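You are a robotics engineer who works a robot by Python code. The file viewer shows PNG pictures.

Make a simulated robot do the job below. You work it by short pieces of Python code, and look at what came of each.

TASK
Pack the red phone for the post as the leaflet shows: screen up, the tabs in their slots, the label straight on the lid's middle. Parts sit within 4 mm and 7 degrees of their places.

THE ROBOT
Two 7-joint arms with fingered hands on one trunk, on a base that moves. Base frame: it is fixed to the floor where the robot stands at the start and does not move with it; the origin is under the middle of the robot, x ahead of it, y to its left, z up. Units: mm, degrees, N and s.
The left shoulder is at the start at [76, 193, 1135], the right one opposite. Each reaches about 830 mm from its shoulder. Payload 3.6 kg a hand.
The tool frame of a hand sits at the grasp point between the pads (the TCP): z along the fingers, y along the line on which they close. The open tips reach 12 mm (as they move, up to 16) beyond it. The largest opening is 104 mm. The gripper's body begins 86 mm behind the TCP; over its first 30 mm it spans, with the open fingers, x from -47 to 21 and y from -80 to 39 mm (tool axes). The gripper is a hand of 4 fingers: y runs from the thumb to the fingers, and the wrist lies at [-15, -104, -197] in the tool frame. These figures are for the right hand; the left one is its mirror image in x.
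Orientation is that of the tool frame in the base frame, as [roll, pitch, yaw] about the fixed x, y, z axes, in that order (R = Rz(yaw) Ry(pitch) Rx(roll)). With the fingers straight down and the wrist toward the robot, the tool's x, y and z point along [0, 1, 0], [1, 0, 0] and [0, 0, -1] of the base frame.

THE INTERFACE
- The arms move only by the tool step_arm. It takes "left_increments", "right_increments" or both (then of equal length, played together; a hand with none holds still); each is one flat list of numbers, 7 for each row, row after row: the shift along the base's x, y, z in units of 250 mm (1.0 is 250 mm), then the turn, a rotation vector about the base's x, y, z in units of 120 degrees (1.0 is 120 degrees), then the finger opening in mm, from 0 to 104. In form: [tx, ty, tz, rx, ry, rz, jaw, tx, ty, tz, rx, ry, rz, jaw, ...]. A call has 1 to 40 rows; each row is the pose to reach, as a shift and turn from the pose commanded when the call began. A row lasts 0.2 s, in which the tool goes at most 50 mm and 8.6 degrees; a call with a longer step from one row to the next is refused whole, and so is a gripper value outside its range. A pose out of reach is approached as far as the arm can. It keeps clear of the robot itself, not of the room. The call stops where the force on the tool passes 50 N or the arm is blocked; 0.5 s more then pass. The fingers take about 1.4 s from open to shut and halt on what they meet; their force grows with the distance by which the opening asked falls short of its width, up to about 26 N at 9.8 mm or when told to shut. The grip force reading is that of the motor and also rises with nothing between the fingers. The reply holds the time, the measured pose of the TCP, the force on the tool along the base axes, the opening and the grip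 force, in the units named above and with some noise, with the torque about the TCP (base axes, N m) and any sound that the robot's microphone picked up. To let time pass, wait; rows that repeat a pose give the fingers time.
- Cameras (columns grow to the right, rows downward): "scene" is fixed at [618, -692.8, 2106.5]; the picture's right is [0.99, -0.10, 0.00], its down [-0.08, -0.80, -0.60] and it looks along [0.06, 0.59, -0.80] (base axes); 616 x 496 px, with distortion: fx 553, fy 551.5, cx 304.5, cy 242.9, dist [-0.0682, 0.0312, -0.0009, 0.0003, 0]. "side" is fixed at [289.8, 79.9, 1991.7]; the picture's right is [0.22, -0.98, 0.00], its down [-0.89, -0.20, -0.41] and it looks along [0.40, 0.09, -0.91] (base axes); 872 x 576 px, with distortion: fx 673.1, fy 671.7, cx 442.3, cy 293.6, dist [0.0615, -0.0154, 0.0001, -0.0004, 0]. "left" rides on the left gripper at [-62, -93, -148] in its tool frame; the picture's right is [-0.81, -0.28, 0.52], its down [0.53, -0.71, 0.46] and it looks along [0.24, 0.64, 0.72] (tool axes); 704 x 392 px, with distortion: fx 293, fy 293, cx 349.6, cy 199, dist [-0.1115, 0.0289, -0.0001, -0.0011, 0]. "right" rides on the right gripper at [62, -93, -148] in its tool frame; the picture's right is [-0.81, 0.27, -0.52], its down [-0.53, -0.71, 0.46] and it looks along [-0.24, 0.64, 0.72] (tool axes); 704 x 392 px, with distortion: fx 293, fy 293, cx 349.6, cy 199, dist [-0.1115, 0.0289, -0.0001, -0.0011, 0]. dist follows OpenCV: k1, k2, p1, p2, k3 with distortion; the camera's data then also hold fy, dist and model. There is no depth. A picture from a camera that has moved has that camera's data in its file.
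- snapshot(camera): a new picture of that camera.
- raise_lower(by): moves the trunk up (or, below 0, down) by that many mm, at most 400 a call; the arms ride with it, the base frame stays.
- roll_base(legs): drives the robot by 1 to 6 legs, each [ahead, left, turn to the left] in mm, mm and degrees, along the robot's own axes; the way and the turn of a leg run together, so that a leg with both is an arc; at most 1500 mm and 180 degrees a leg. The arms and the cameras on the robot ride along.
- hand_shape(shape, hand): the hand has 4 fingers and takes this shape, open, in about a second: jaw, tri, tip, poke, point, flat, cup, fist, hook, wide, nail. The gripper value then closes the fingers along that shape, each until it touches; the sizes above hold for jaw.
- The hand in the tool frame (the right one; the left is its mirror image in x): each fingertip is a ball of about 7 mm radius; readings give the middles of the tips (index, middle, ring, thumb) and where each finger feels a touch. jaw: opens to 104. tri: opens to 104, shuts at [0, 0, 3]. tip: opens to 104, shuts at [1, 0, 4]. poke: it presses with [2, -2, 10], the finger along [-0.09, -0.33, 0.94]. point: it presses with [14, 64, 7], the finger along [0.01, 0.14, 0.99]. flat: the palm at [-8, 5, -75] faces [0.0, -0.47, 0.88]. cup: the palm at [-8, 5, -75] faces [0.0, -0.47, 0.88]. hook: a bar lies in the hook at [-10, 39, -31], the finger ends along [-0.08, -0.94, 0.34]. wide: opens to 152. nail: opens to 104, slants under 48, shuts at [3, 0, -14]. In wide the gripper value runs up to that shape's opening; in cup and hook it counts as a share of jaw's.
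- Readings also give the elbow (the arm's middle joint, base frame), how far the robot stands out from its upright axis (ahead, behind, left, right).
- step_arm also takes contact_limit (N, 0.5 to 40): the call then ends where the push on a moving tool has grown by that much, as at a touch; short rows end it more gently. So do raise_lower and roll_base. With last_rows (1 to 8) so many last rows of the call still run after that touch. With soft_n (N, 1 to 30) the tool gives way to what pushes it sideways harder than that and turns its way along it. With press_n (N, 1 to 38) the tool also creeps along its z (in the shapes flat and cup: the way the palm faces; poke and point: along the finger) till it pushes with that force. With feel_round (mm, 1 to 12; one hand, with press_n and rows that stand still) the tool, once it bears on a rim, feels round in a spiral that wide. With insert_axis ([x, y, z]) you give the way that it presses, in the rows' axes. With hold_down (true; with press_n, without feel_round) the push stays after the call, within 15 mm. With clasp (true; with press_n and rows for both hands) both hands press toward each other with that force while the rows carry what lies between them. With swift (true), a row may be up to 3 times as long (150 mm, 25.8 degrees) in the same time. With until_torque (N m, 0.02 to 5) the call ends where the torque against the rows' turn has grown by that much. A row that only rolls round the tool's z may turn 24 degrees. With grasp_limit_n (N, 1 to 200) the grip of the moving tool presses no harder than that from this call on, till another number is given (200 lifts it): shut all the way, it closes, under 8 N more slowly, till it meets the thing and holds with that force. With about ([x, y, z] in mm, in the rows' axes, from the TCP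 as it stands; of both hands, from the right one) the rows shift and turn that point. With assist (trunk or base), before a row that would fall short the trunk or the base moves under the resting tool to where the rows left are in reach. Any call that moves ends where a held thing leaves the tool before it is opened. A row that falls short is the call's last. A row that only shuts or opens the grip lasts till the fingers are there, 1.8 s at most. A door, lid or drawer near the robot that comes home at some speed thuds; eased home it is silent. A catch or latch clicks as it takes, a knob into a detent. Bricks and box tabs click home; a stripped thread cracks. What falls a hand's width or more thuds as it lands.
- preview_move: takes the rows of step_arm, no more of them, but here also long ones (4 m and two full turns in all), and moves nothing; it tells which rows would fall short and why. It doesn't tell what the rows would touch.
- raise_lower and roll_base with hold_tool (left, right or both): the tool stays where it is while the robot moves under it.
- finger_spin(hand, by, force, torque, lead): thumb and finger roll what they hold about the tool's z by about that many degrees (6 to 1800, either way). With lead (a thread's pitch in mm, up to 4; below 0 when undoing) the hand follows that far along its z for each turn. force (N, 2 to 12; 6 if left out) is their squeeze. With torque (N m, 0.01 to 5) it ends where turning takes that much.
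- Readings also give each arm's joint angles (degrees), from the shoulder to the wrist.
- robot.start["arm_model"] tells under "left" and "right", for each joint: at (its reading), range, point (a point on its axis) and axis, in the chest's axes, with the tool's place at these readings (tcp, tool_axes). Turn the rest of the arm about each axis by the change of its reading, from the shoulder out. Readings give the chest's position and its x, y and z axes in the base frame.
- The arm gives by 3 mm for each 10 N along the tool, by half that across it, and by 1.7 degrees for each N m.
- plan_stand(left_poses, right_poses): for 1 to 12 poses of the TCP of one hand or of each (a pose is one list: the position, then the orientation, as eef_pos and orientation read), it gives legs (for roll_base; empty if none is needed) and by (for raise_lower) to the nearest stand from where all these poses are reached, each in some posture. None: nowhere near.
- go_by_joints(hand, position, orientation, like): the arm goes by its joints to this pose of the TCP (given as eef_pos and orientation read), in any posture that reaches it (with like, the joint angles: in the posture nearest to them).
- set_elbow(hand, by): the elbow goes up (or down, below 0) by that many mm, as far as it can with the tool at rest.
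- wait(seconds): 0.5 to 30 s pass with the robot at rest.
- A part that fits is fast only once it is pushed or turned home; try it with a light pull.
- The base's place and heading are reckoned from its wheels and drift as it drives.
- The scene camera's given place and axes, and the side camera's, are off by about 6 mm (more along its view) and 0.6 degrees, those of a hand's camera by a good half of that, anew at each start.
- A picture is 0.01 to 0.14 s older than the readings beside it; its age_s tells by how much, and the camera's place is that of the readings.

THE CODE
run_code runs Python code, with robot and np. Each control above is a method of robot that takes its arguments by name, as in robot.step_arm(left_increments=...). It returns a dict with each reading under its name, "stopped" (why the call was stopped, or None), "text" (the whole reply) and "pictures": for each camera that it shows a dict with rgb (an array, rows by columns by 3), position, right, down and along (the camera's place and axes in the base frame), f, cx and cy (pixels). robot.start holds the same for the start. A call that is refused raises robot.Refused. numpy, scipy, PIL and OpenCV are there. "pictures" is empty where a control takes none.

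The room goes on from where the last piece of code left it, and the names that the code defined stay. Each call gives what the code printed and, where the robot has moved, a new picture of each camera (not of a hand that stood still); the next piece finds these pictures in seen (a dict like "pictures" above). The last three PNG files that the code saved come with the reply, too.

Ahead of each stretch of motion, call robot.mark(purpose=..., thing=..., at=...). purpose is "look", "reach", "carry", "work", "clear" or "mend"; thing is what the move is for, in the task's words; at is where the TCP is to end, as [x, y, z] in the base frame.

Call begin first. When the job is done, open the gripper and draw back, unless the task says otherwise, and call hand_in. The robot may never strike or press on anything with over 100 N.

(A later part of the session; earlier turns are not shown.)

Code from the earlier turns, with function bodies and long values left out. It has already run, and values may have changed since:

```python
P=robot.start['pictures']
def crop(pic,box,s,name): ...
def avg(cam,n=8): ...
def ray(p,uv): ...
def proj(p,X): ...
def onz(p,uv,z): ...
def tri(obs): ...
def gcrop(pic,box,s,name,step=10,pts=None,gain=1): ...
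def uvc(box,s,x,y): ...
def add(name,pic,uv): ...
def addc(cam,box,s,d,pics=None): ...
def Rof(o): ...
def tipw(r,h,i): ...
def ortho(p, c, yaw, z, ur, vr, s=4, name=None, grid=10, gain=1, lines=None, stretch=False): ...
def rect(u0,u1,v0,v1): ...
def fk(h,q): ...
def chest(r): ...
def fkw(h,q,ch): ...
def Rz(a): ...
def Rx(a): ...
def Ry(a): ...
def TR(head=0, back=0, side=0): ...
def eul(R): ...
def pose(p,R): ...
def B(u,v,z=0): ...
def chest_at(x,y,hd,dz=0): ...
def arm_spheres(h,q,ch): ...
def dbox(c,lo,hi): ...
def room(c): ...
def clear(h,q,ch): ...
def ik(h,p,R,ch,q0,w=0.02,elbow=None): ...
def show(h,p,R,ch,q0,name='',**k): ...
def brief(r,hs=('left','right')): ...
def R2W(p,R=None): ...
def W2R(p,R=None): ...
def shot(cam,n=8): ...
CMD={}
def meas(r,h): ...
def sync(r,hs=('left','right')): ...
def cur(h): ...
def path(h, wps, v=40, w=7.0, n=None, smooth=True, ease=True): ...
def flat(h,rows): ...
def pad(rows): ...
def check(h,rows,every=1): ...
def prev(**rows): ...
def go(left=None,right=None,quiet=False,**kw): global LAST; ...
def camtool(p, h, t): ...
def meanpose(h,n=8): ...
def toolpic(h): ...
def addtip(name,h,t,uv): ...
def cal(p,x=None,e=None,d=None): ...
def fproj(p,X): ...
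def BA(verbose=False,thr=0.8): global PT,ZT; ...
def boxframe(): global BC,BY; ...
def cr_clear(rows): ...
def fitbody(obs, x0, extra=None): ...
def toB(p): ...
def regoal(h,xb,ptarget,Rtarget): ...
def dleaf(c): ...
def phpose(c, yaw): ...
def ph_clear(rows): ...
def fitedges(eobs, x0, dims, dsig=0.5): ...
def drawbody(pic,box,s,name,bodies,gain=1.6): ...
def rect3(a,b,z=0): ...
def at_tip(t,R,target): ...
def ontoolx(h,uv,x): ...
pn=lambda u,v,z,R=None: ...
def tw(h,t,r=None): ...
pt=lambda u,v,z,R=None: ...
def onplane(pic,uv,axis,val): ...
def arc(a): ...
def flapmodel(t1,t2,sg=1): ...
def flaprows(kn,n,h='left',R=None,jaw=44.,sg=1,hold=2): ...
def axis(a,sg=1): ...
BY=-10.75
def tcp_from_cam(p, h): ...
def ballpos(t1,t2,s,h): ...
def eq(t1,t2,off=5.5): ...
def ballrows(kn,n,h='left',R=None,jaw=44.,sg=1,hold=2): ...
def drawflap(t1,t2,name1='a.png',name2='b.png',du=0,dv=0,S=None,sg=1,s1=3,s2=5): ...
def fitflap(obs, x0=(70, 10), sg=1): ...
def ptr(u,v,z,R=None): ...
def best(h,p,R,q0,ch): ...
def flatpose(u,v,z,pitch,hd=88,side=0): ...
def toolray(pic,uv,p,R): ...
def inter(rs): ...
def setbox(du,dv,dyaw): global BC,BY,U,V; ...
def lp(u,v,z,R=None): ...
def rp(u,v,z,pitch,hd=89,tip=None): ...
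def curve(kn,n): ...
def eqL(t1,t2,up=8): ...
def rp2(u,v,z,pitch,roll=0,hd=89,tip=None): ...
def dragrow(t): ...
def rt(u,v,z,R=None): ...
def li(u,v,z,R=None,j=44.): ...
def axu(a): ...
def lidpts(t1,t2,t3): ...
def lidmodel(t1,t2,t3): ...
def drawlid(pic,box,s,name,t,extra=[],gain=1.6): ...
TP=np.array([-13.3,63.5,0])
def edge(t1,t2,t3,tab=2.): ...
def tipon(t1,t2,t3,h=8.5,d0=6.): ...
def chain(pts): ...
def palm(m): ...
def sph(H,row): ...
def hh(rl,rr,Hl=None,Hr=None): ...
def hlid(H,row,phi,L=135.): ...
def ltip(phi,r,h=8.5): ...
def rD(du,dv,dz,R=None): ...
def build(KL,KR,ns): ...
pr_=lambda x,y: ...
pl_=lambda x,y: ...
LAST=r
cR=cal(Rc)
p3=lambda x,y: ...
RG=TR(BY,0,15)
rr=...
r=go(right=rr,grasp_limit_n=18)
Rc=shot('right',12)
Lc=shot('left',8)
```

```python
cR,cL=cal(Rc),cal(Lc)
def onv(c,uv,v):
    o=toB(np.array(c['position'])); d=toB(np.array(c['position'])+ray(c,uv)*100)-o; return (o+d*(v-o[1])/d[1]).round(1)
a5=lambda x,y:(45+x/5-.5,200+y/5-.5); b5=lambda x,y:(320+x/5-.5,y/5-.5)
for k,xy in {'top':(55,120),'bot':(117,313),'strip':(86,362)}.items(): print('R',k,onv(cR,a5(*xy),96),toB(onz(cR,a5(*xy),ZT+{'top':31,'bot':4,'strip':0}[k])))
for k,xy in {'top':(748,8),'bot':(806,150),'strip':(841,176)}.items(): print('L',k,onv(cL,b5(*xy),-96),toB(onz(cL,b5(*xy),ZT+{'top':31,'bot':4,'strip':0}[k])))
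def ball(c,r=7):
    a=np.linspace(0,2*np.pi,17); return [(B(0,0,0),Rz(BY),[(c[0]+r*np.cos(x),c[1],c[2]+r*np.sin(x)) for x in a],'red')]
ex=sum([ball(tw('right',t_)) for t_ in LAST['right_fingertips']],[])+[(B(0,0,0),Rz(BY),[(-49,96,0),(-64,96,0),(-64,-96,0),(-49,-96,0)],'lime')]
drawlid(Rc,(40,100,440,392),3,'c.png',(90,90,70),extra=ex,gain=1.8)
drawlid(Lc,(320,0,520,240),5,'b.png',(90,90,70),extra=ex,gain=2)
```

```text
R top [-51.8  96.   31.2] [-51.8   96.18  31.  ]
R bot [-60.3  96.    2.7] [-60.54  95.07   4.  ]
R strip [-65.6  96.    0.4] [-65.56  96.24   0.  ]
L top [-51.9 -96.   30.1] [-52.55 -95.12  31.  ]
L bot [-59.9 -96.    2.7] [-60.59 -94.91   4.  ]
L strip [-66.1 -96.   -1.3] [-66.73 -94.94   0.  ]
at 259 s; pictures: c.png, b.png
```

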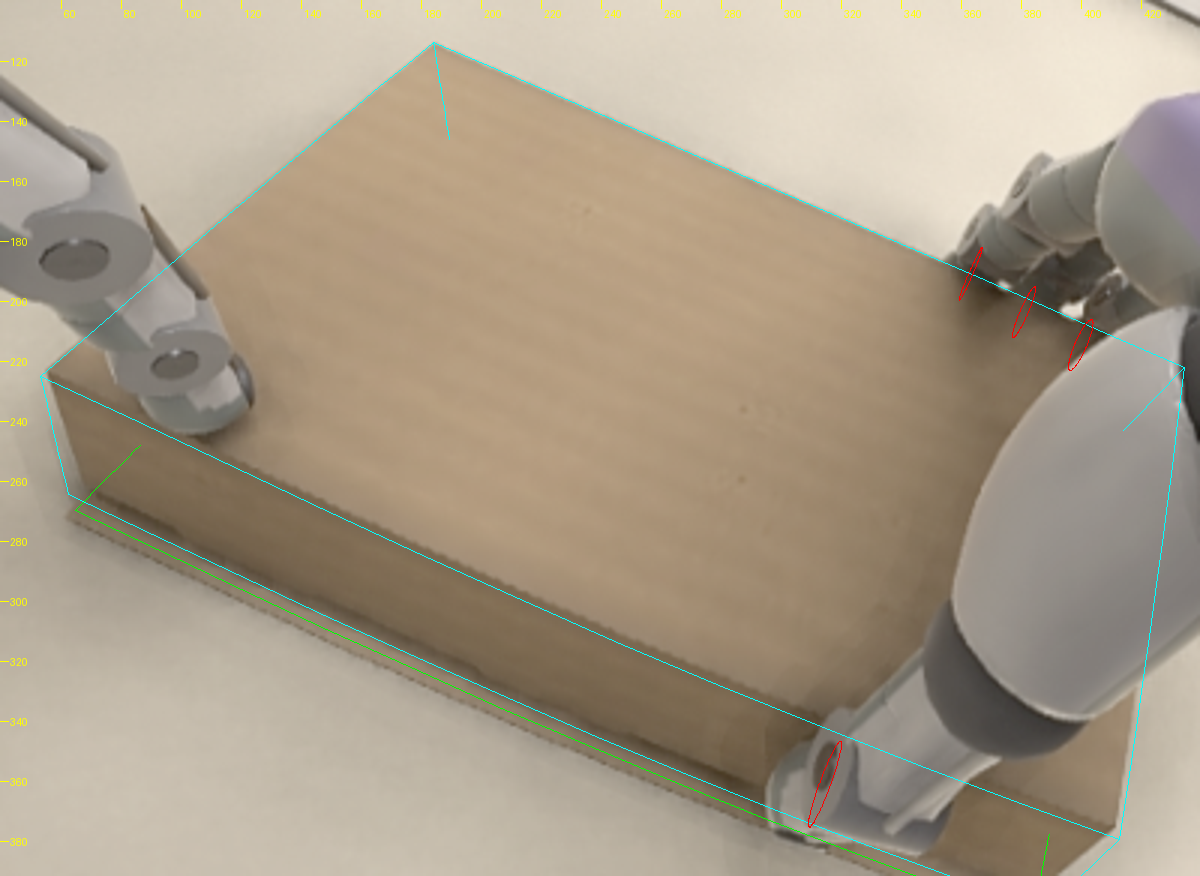

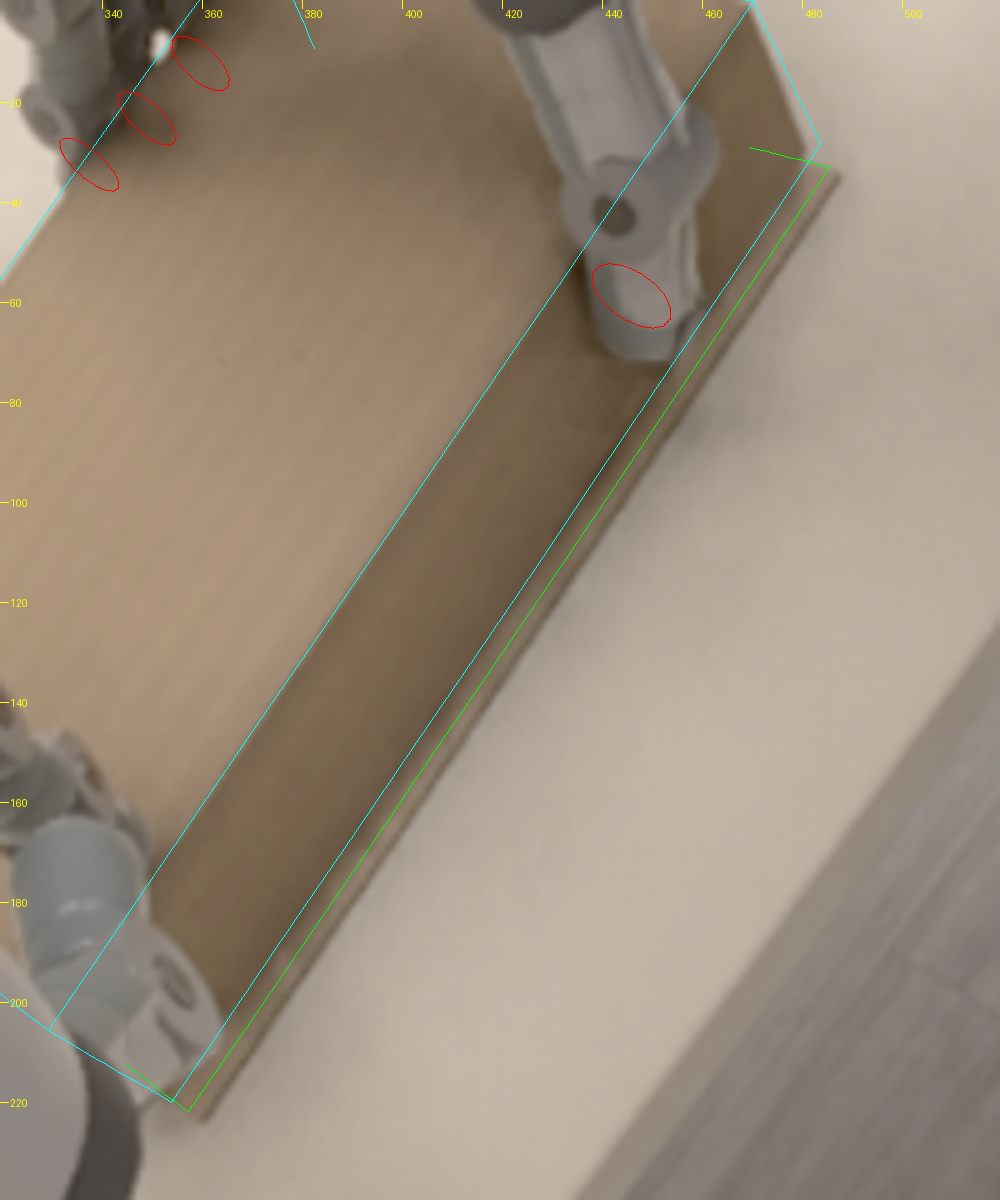

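```python
def tz(o): return np.interp(o,[90,104,122],[2.5,2,-3.9])
def rw(ut,zt,back,o,oa=None,v=-48):
    # ut: u of the TCP; zt: height of the thumb's tip
    oa=oa or o; R=TR(BY,back,15); th=R@np.array([0.3,-(oa/2+7),tz(oa)]); return (B(ut,v,zt-th[2]),R,o)
print(toB(cur('right')[0]),CMD['right'][2])
rr=[rw(-5,21,1,118),rw(-6,17,3,118),rw(-6,13,5,118),rw(-5.5,11,6,118),rw(-3.5,12,6,110),rw(-2,13.5,6,103),rw(-1,14.5,6,90,104),rw(-1,14.5,6,90,104),rw(-1,14.5,6,90,104),rw(-1,14.5,6,90,104)]
for p,R,o in rr: print(toB(p).round(1),o,toB(p+R@[-28,max(o,104)/2+7,0]).round(1))
prev(right=rr)
```

```text
[ -0.6 -48.   18.6] 97
[ -5.  -48.   19.5] 118 [ 61.  -75.3  13.4]
[ -6.  -48.   17.8] 118 [ 59.9 -75.9  13.9]
[ -6. -48.  16.] 118 [ 59.7 -76.5  14.3]
[ -5.5 -48.   15.1] 118 [ 60.1 -76.8  14.5]
[ -3.5 -48.   18.2] 110 [ 58.2 -76.7  17.2]
[ -2.  -48.   21.3] 103 [ 56.7 -76.6  20. ]
[ -1.  -48.   22.3] 90 [ 57.7 -76.6  21. ]
[ -1.  -48.   22.3] 90 [ 57.7 -76.6  21. ]
[ -1.  -48.   22.3] 90 [ 57.7 -76.6  21. ]
[ -1.  -48.   22.3] 90 [ 57.7 -76.6  21. ]
right rows 10 min clearance (44, 'ball', 'printer') max ik err 0.0 end q [  99.  -18. -100.   99. -155.   97.  -62.] elbow [ 596.  114. 1027.]
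every row is in reach
right fingertips at the last pose, as now bent (base frame): [[664.0, 459.0, 850.0], [665.0, 443.0, 845.0], [665.0, 427.0, 843.0], [548.0, 450.0, 836.0]]
at 259 s; pictures: scene, side
```

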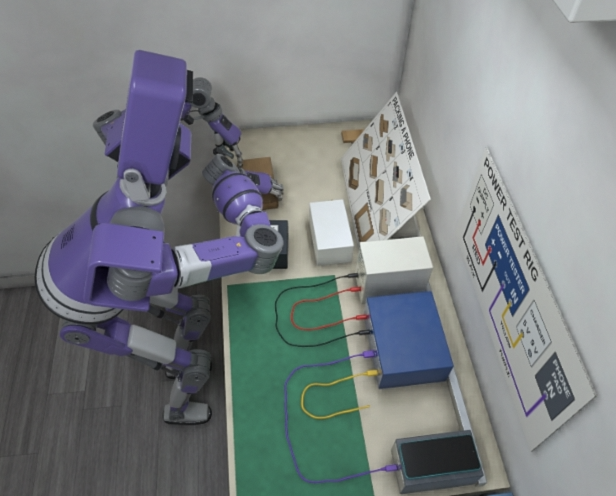

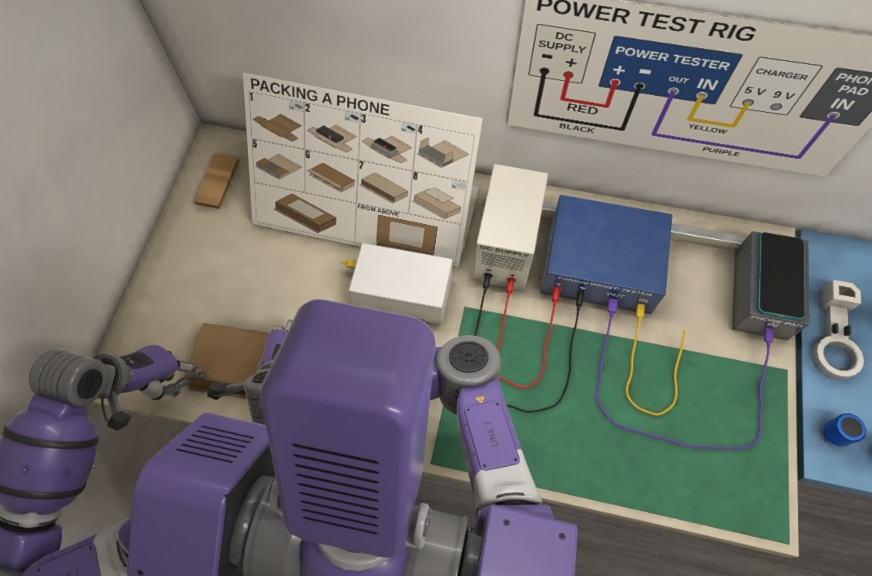

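```python
rr=[rw(-5,21,1,118),rw(-6,17,3,118),rw(-6,13,5,118),rw(-5.5,10.5,6,118),rw(-3.5,11,6,110),rw(-2,12,6,103),rw(-1,13,6,90,104),rw(-1,13,6,90,104),rw(-1,13,6,90,104),rw(-1,13,6,90,104)]
robot.mark(purpose='work',thing='front wall with the tabs',at=[float(x) for x in W2R(rr[-1][0],RG)[0]])
r=go(right=rr,grasp_limit_n=24)
print([tw('right',t_).round(1) for t_ in r['right_fingertips']]); print([l for l in r['text'].split('\n') if 'mean' in l or 'touch' in l or 'sound' in l])
Rc=shot('right',8); Lc=shot('left',6)
gcrop(Rc,(30,180,330,392),4,'a.png',step=20,gain=2.0)
gcrop(Lc,(320,0,520,240),5,'b.png',step=20,gain=2.0)
```

```text
t 262.0 stopped: None
right [605.8, 451.5, 841.4] [173.9, -15.0, 93.1] F [-0.1, -0.6, -1.1] M [-0.02, 0.01, -0.04] w 101.1 gf 24.2 wide 
   tips [[5.8, 61.5, 0.1], [-10.9, 60.5, 2.4], [-27.5, 59.9, 0.3], [2.1, -55.0, 2.6]] q [95.9, -17.7, -98.2, 98.7, -158.2, 98.3, -64.9] el [591.3, 114.5, 1011.6]
  | left_touch: [[-16.2, 67.1, 5.7], -, -, -]
  | right_touch: [[5.5, 56.9, -4.6], [-11.8, 55.4, 2.2], [-27.5, 54.9, -6.6], [2.1, -47.9, -18.6]]
  | right joints allow a turn about the tool's z of: [20.0, -120.0]
  | robot x, y, heading: [254.7, 184.6, -0.2]
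  | chest position: [314.2, 186.0, 1145.1]
  world right [606.42 449.83 841.4 ]
[array([ 60.8, -44.6,  28.3]), array([ 60. , -60.1,  21.7]), array([ 59.2, -76.6,  19.3]), array([-54.8, -44.2,  13. ])]
['left_mean force: [-0.23, 0.27, 0.35]', 'left_touch: [[-16.2, 67.1, 5.7], -, -, -]', 'right_mean force: [-0.11, -0.17, -1.11]', 'right_touch: [[5.5, 56.9, -4.6], [-11.8, 55.4, 2.2], [-27.5, 54.9, -6.6], [2.1, -47.9, -18.6]]']
at 262 s; pictures: scene, right, side, a.png, b.png
```

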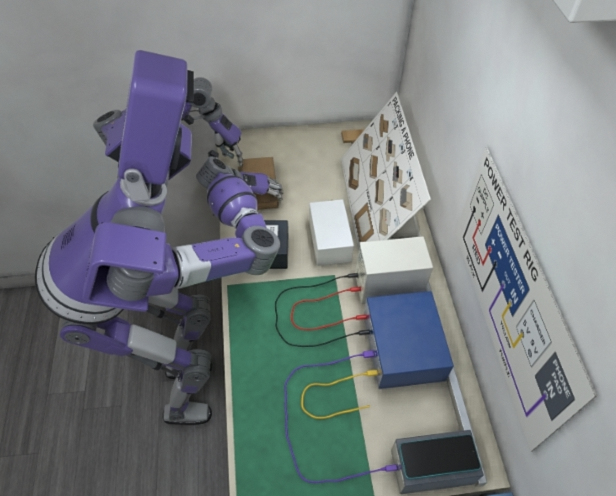

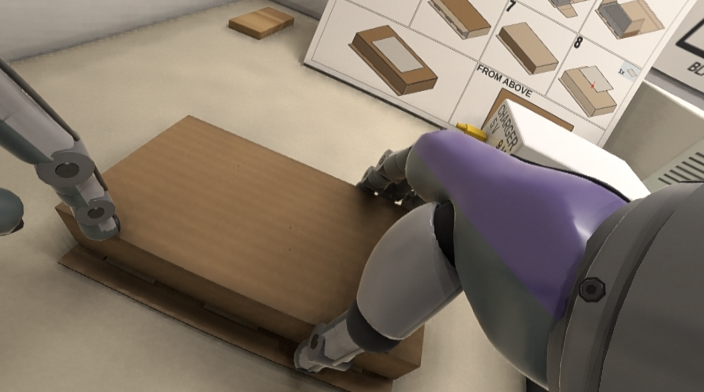

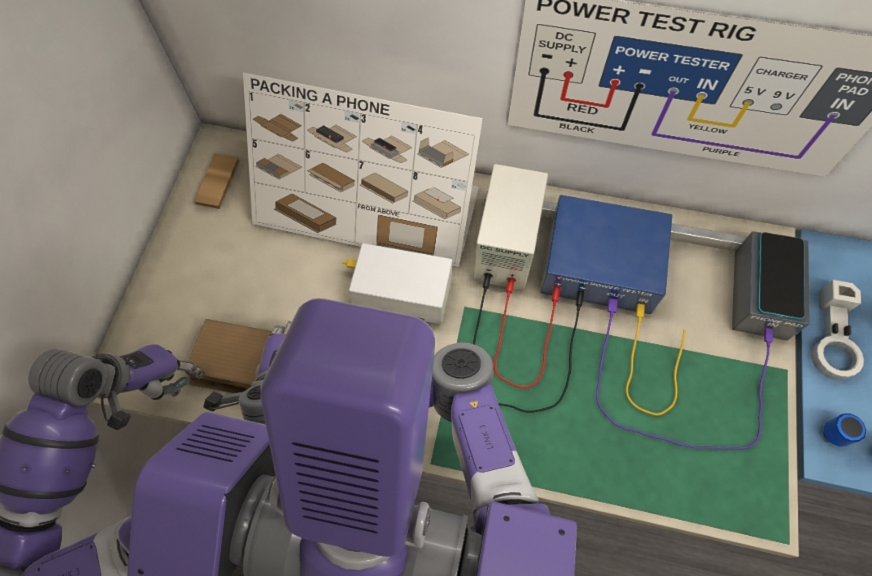

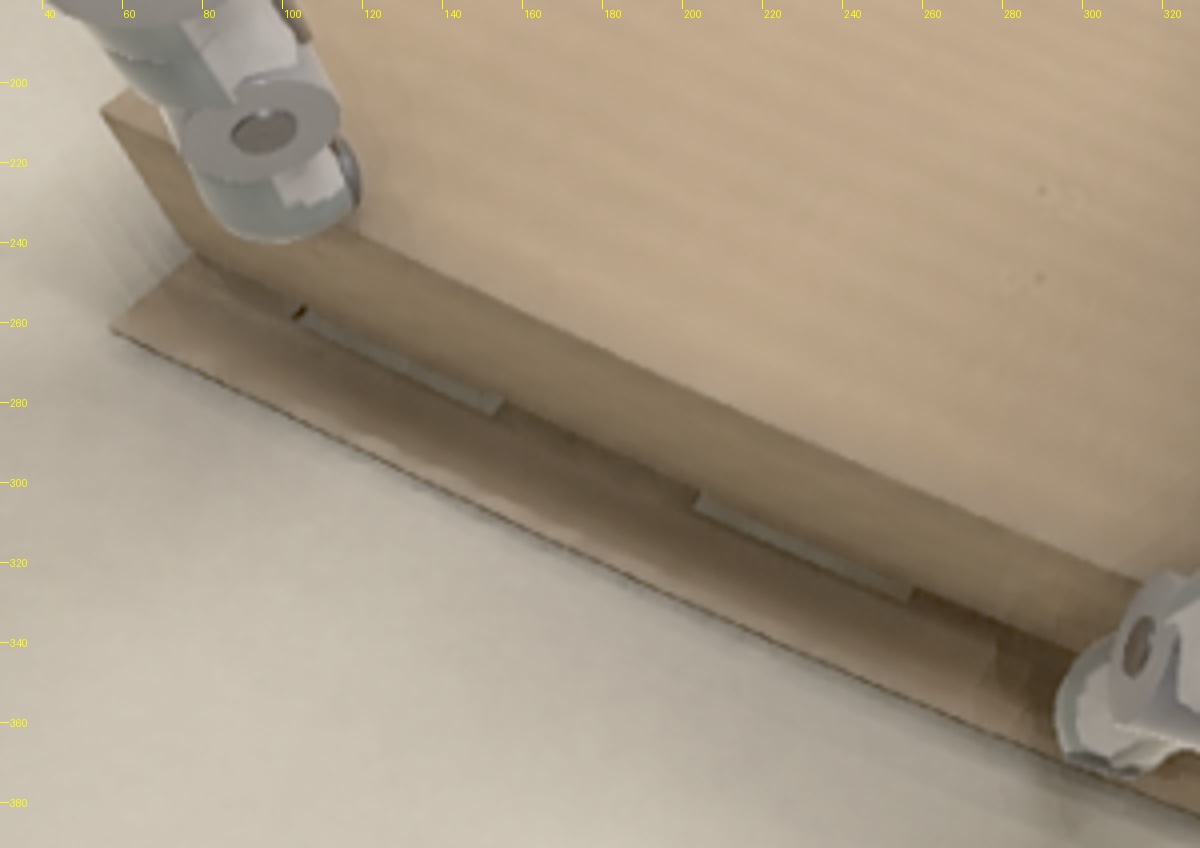

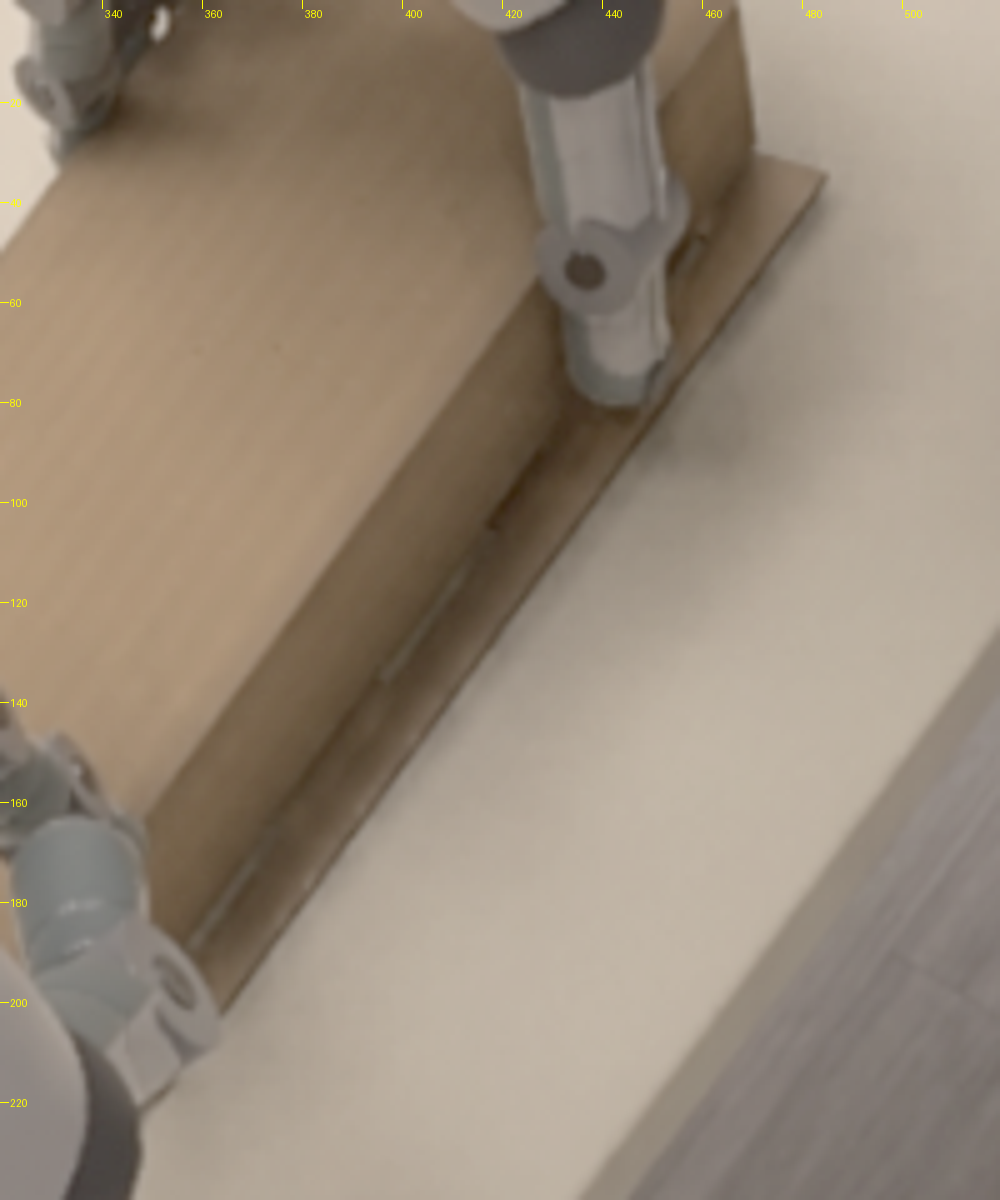

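```python
cR,cL=cal(Rc),cal(Lc)
a4=lambda x,y:(30+x/4-.5,180+y/4-.5)
for k,(xy,z) in {'topFL':((101,110),32),'top2':((1135,580),32),'stripFL':((110,328),0),'strip2':((1060,757),0),'wallbot':((193,255),2.5),'slotL_fl':((291,317),0),'slotL_fr':((495,416),0),'slotL_br':((505,401),0),'slotM_fl':((692,506),0),'slotM_bl':((700,489),0),'slotM_fr':((907,604),0),'slotM_br':((915,588),0)}.items():
    print('R',k,toB(onz(cR,a4(*xy),ZT+z)).round(1))
print('R BL',toB(onz(cR,(189,115.5),ZT+32)))
for k,(xy,z) in {'stripFR':((828,175),0),'wallbot':((755,150),2.5),'strip2':((222,1013),0),'top2':((145,820),32),'top3':((540,275),32),'back':((0,250),32),'slotM_fr':((497,530),0),'slotM_fl':((388,685),0),'slotR_fr':((710,238),0)}.items():
    print('L',k,toB(onz(cL,b5(*xy),ZT+z)).round(1))
print(tri([(cR,a4(907,604)),(cL,b5(497,530))]),tri([(cR,a4(692,506)),(cL,b5(388,685))]))
print(tw('left',TP))
gcrop(Rc,(90,240,280,345),7,'a.png',step=20,gain=2.6)
gcrop(Rc,(330,290,440,392),7,'b.png',step=20,gain=2.4)
```

```text
R topFL [-42.6  99.1  32. ]
R top2 [-47.8 -38.6  32. ]
R stripFL [-55.9  99.2   0. ]
R strip2 [-61.  -39.8   0. ]
R wallbot [-43.8  97.1   2.5]
R slotL_fl [-45.4  81.2   0. ]
R slotL_fr [-46.8  48.8   0. ]
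R slotL_br [-44.4  48.9   0. ]
R slotM_fl [-47.8  18.8   0. ]
R slotM_bl [-45.3  19.    0. ]
R slotM_fr [-49.5 -13.4   0. ]
R slotM_br [-47.1 -13.5   0. ]
R BL [57.76 92.55 32.  ]
L stripFR [-64.  -94.4   0. ]
L wallbot [-51.  -93.7   2.5]
L strip2 [-58.2  79.8   0. ]
L top2 [-45.8  62.2  32. ]
L top3 [-49.  -40.1  32. ]
L back [ 54.7 -14.7  32. ]
L slotM_fr [-49.7 -13.5   0. ]
L slotM_fl [-49.2  18.8   0. ]
L slotR_fr [-52.  -76.8   0. ]
(array([555.4, 482.1, 820.7]), [array([0. , 0.2]), array([-0.1, -0. ])]) (array([555.1, 514.3, 820. ]), [array([-0.1,  1.1]), array([-0.7, -0.1])])
[-44.91  69.9   39.89]
at 262 s; pictures: a.png, b.png
```

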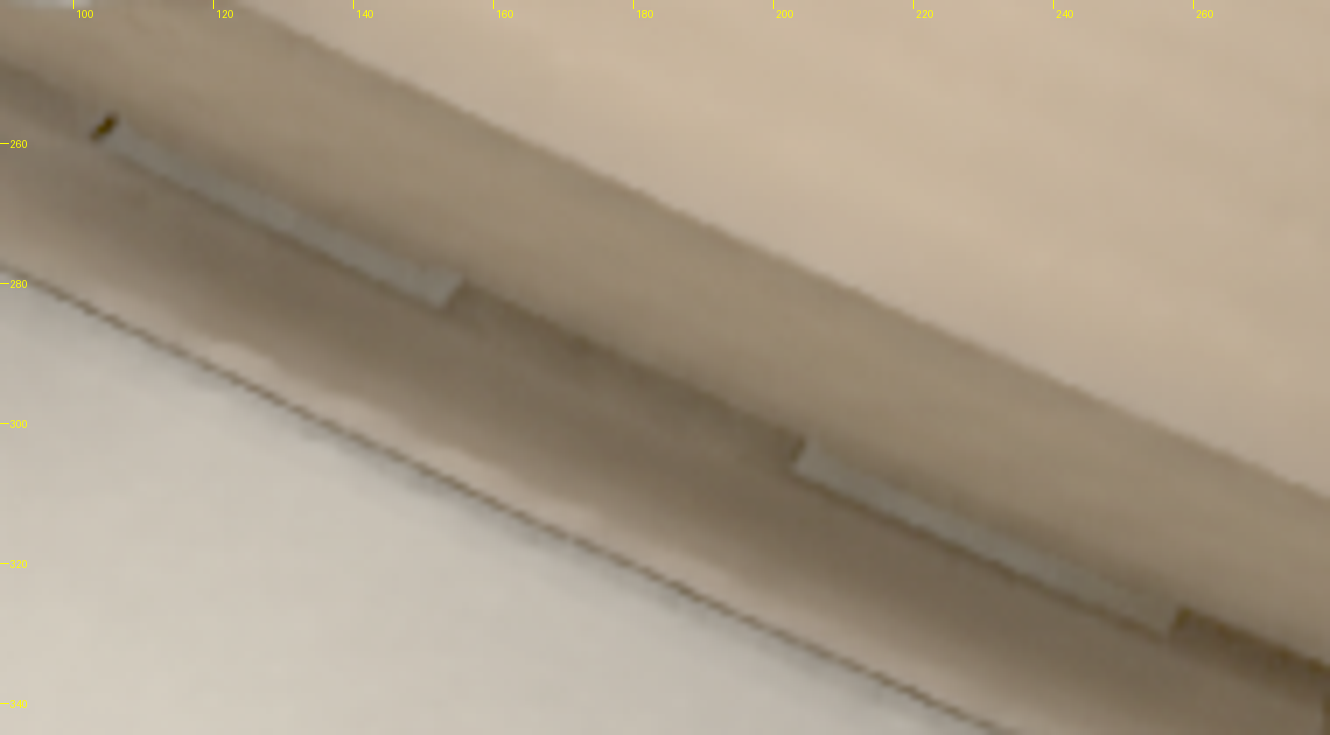

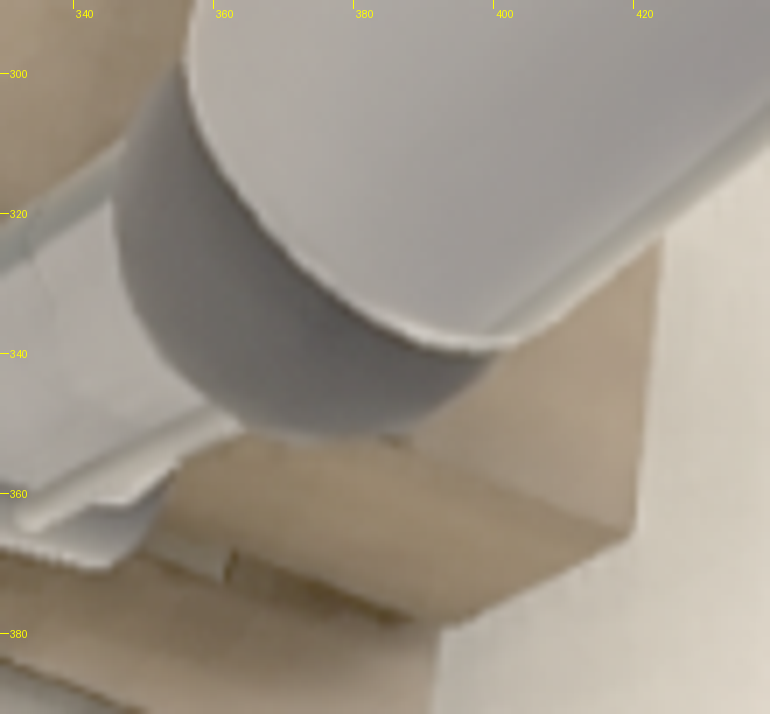

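```python
setbox(4.3,0.8,-2.2); t=tw('left',TP); print(t)
pl,Rl=cur('left'); pq,Rq=cur('right')
rl=[lp(t[0]+1,t[1],43.5,Rl),lp(-45,65,44,Rl),lp(-40,62,42.5,Rl),lp(-39,61,40.5,Rl)]
rr=[(pq+np.array([0,0,-z]),Rq,90.) for z in (0,0.3,0.7,1)]
robot.mark(purpose='work',thing='tabs into their slots',at=[float(x) for x in W2R(rl[-1][0],Rl)[0]])
r=go(left=rl,right=rr,grasp_limit_n=14)
print(tw('left',TP),[tw('right',t_).round(1) for t_ in r['right_fingertips']])
pl,Rl=cur('left'); pq,Rq=cur('right')
r=go(left=[(pl,Rl,104.)]*8,right=[(pq,Rq,90.)]*8,press_n=11,insert_axis=[0,0,-1])
print(tw('left',TP),[tw('right',t_).round(1) for t_ in r['right_fingertips']]); print(r['text'])
```

```text
[608.4  499.27 820.8 ] 0.9000000000000008
[-51.83  67.16  39.89]
t 263.3 stopped: None
left [515.8, 595.4, 876.1] [-165.8, -0.1, 68.0] F [-1.2, -0.6, -0.1] M [0.04, 0.02, -0.02] w 95.9 gf 0.0 point 
   tips [[-13.3, 62.2, -0.6], [10.0, -7.4, -57.2], [24.3, -9.6, -63.4], [-18.7, 30.5, -27.1]] q [-18.2, 47.5, 61.6, 133.7, 79.3, -89.0, -15.8] el [198.0, 627.2, 996.4]
right [604.7, 452.1, 840.5] [174.0, -15.0, 93.2] F [0.7, -0.3, -1.5] M [0.03, 0.06, 0.02] w 100.2 gf 14.7 wide 
   tips [[6.9, 60.3, 1.6], [-10.9, 60.5, 2.4], [-27.5, 60.5, -0.1], [-0.5, -56.3, 1.7]] q [95.9, -17.5, -98.3, 98.8, -158.3, 98.1, -64.8] el [592.1, 109.8, 1009.6]
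  | right_touch: [[5.6, 56.1, -5.5], [-10.8, 54.6, 2.1], [-27.3, 56.5, -8.5], [1.1, -47.0, -18.3]]
  | left joints allow a turn about the tool's z of: [190.0, -20.0]
  | right joints allow a turn about the tool's z of: [20.0, -120.0]
  | robot x, y, heading: [254.7, 184.6, -0.2]
  | chest position: [314.1, 185.9, 1145.1]
  world left [516.54 593.81 876.1 ]
  world right [605.32 450.43 840.5 ]
[-38.85  59.74  39.69] [array([ 56., -41.,  26.]), array([ 57. , -58. ,  20.7]), array([ 57.4, -74.6,  18.8]), array([-59.7, -49.5,  12.2])]
t 265.4 stopped: None
left [515.0, 595.4, 872.7] [-167.1, -0.1, 68.0] F [-2.7, 3.1, 10.2] M [-0.31, -0.46, 0.03] w 95.9 gf 0.0 point 
   tips [[-13.3, 62.2, -0.6], [10.0, -7.4, -57.2], [24.3, -9.6, -63.4], [-18.7, 30.5, -27.1]] q [-18.2, 46.2, 61.2, 133.5, 79.0, -87.7, -17.0] el [194.3, 620.7, 994.5]
right [604.9, 451.6, 836.6] [173.4, -15.1, 93.5] F [-0.3, -2.0, 10.4] M [-0.12, -0.07, 0.13] w 100.0 gf 14.2 wide 
   tips [[5.1, 62.5, 0.9], [-10.9, 60.5, 2.4], [-27.5, 60.5, -0.1], [1.1, -55.6, 2.4]] q [95.8, -17.5, -98.9, 98.6, -158.8, 97.7, -64.5] el [589.6, 113.8, 1009.8]
  | left_touch: [[-12.1, 68.4, 4.7], -, -, -]
  | right_touch: [[6.3, 56.4, -6.5], [-11.2, 54.7, 1.8], [-28.9, 56.5, -15.4], [1.1, -46.9, -17.3]]
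  | left joints allow a turn about the tool's z of: [190.0, -20.0]
  | right joints allow a turn about the tool's z of: [20.0, -120.0]
  | robot x, y, heading: [254.8, 184.6, -0.2]
  | chest position: [313.2, 184.5, 1144.9]
  | heard: click, click, click
  world left [515.74 593.81 872.7 ]
  world right [605.52 449.93 836.6 ]
[-39.34  59.62  37.7 ] [array([ 58.3, -43.2,  23.2]), array([ 57.2, -58.3,  17.4]), array([ 57.6, -75. ,  15.4]), array([-58.7, -48.4,   7.6])]
t: 265.4
left_eef_pos: [515.0, 595.4, 872.7]
left_orientation: [-167.1, -0.1, 68.0]
left_wrist_force: [-2.7, 3.1, 10.2]
left_mean force: [-1.63, 1.44, 8.55]
left_moment: [-0.31, -0.46, 0.03]
left_grip_width: 95.9
left_grasp_force: 0.0
left_shape: point
left_fingertips: [[-13.3, 62.2, -0.6], [10.0, -7.4, -57.2], [24.3, -9.6, -63.4], [-18.7, 30.5, -27.1]]
left_touch: [[-12.1, 68.4, 4.7], -, -, -]
left_joint angles: [-18.2, 46.2, 61.2, 133.5, 79.0, -87.7, -17.0]
left_elbow: [194.3, 620.7, 994.5]
right_eef_pos: [604.9, 451.6, 836.6]
right_orientation: [173.4, -15.1, 93.5]
right_wrist_force: [-0.3, -2.0, 10.4]
right_mean force: [-0.42, -1.88, 9.54]
right_moment: [-0.12, -0.07, 0.13]
right_grip_width: 100.0
right_grasp_force: 14.2
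right_shape: wide
right_fingertips: [[5.1, 62.5, 0.9], [-10.9, 60.5, 2.4], [-27.5, 60.5, -0.1], [1.1, -55.6, 2.4]]
right_touch: [[6.3, 56.4, -6.5], [-11.2, 54.7, 1.8], [-28.9, 56.5, -15.4], [1.1, -46.9, -17.3]]
right_joint angles: [95.8, -17.5, -98.9, 98.6, -158.8, 97.7, -64.5]
right_elbow: [589.6, 113.8, 1009.8]
left joints allow a turn about the tool's z of: [190.0, -20.0]
right joints allow a turn about the tool's z of: [20.0, -120.0]
trunk travel left (down, up): [-368.0, 168.0]
robot x, y, heading: [254.8, 184.6, -0.2]
stands out: [424.0, 269.0, 523.0, 260.0]
chest position: [313.2, 184.5, 1144.9]
chest axes: [[0.862, -0.0048, -0.5069], [0.0059, 1.0, 0.0006], [0.5069, -0.0035, 0.862]]
heard: click, click, click
at 265 s; pictures: scene, right, left, side
```

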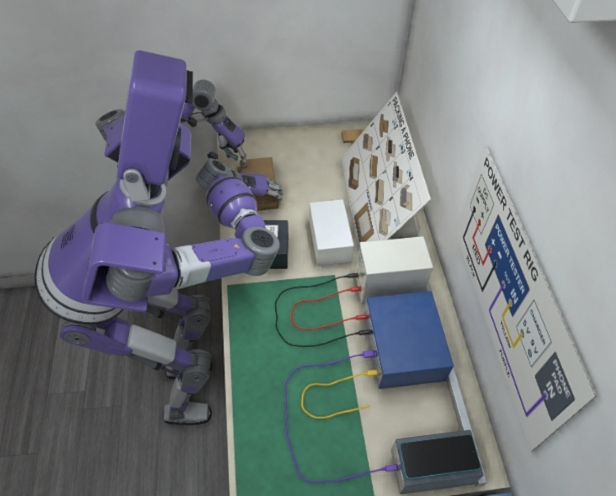

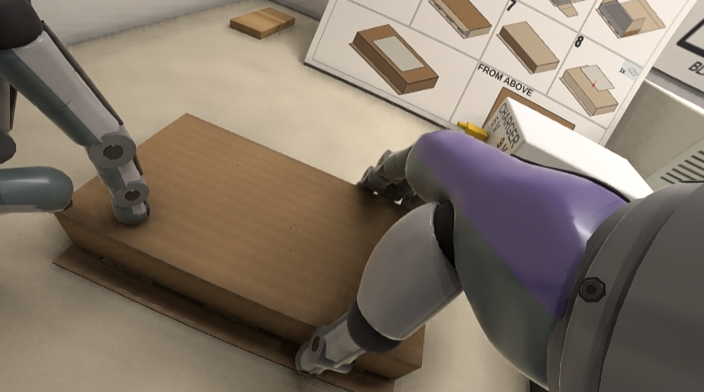

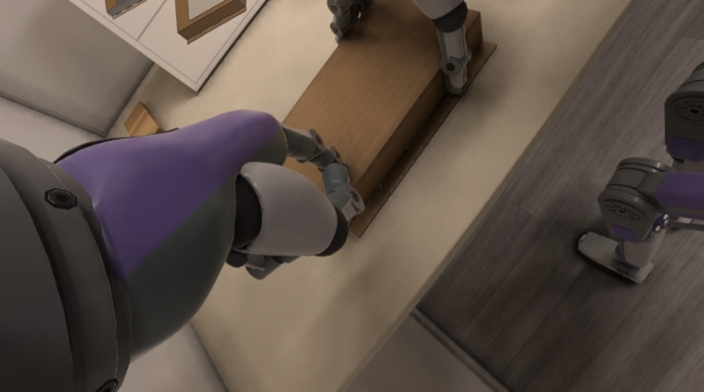

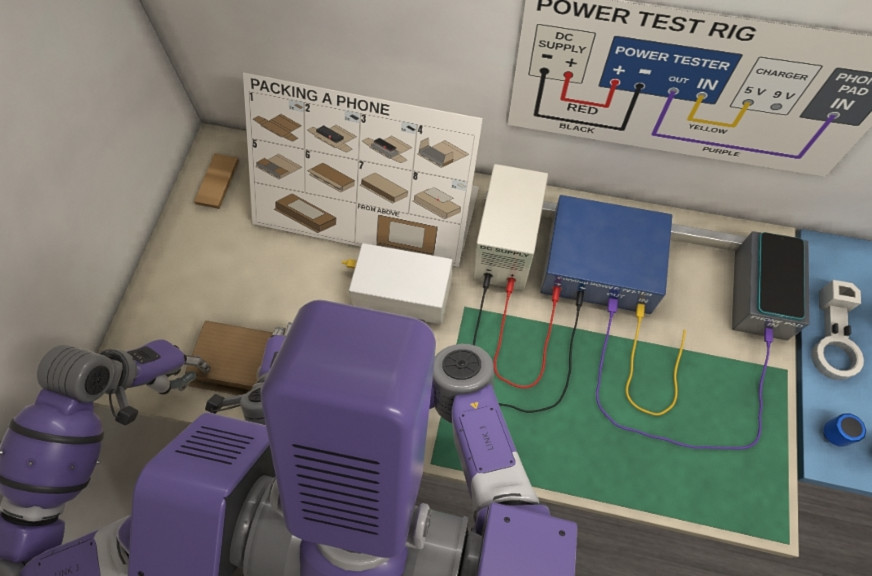

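```python
pics={}
def scan(name,o,dep=0):
    if isinstance(o,dict):
        if 'rgb' in o and 'position' in o: pics[name]=o
        elif dep<3:
            for k,v in o.items(): scan(name+'.'+str(k),v,dep+1)
    elif isinstance(o,(list,tuple)) and dep<2 and len(o)<50:
        for i,v in enumerate(o): scan(name+'[%d]'%i,v,dep+1)
for k,v in list(globals().items()):
    if not k.startswith('_') and k!='pics': scan(k,v)
X=np.array([545,253,895.])
for k,p in pics.items():
    try:
        c=cal(p) if 'cam' in p else p
        uv=proj(c,X); dd=X-np.array(c['position'])
        if dd@np.array(c['along'])>0 and 0<uv[0]<p['rgb'].shape[1] and 0<uv[1]<p['rgb'].shape[0]: print(k,p.get('cam'),np.round(uv),round(np.linalg.norm(dd)),np.round(c['position']))
    except Exception as e: pass
print({k:np.round(v,1) for k,v in PT.items() if k.startswith(('lab','pr'))})
```

```text
seen.scene None [243. 235.] 1539 [ 618. -693. 2106.]
seen.side None [373. 407.] 1139 [ 290.   80. 1992.]
P.scene None [243. 235.] 1539 [ 618. -693. 2106.]
P.right None [157. 104.] 515 [ 262.   49. 1273.]
P.left None [469. 192.] 374 [ 356.  290. 1216.]
P.side None [373. 407.] 1139 [ 290.   80. 1992.]
st.pictures.scene None [243. 235.] 1539 [ 618. -693. 2106.]
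st.pictures.right None [157. 104.] 515 [ 262.   49. 1273.]
st.pictures.left None [469. 192.] 374 [ 356.  290. 1216.]
st.pictures.side None [373. 407.] 1139 [ 290.   80. 1992.]
sc scene [240. 236.] 1538 [ 619. -690. 2107.]
S2.scene scene [240. 235.] 1537 [ 620. -690. 2107.]
S2.side side [371. 412.] 1136 [ 289.   80. 1989.]
S6.side side [371. 412.] 1136 [ 289.   80. 1989.]
S6.scene scene [240. 235.] 1537 [ 620. -690. 2107.]
obs[7][0] side [371. 412.] 1136 [ 289.   80. 1989.]
obs[8][0] side [371. 412.] 1136 [ 289.   80. 1989.]
obs[9][0] side [371. 412.] 1136 [ 289.   80. 1989.]
obs[10][0] side [371. 412.] 1136 [ 289.   80. 1989.]
S7.side side [371. 412.] 1136 [ 289.   80. 1989.]
S8.side side [371. 412.] 1136 [ 289.   80. 1989.]
S9.side side [371. 412.] 1136 [ 289.   80. 1989.]
S9.scene scene [240. 235.] 1537 [ 620. -690. 2107.]
SA.scene scene [240. 235.] 1537 [ 620. -690. 2107.]
SD.side side [371. 412.] 1136 [ 289.   80. 1989.]
SD.scene scene [240. 235.] 1537 [ 620. -690. 2107.]
SG.side side [371. 412.] 1136 [ 289.   80. 1989.]
SJ.scene scene [240. 235.] 1537 [ 620. -690. 2107.]
SL.side side [371. 412.] 1136 [ 289.   80. 1989.]
Sd side [371. 412.] 1136 [ 289.   80. 1989.]
Sc scene [240. 235.] 1537 [ 620. -690. 2107.]
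S side [371. 412.] 1136 [ 289.   80. 1989.]
{'lab_nl': array([537.9, 291.4, 894. ]), 'lab_fl': array([651.7, 278.9, 895.9]), 'lab_fr': array([643.3, 202.9, 894.9]), 'lab_nr': array([529.5, 215.7, 894.1])}
at 265 s; pictures: none, as the robot has not moved
```

```python
gcrop(P['left'],(400,90,600,250),6,'a.png',step=20,gain=1.8)
gcrop(P['right'],(100,40,260,160),8,'b.png',step=20,gain=1.8)
Rc=shot('right',10)
gcrop(Rc,(320,0,660,140),4,'c.png',step=200,gain=1.3)
```

```text
at 265 s; pictures: a.png, b.png, c.png
```

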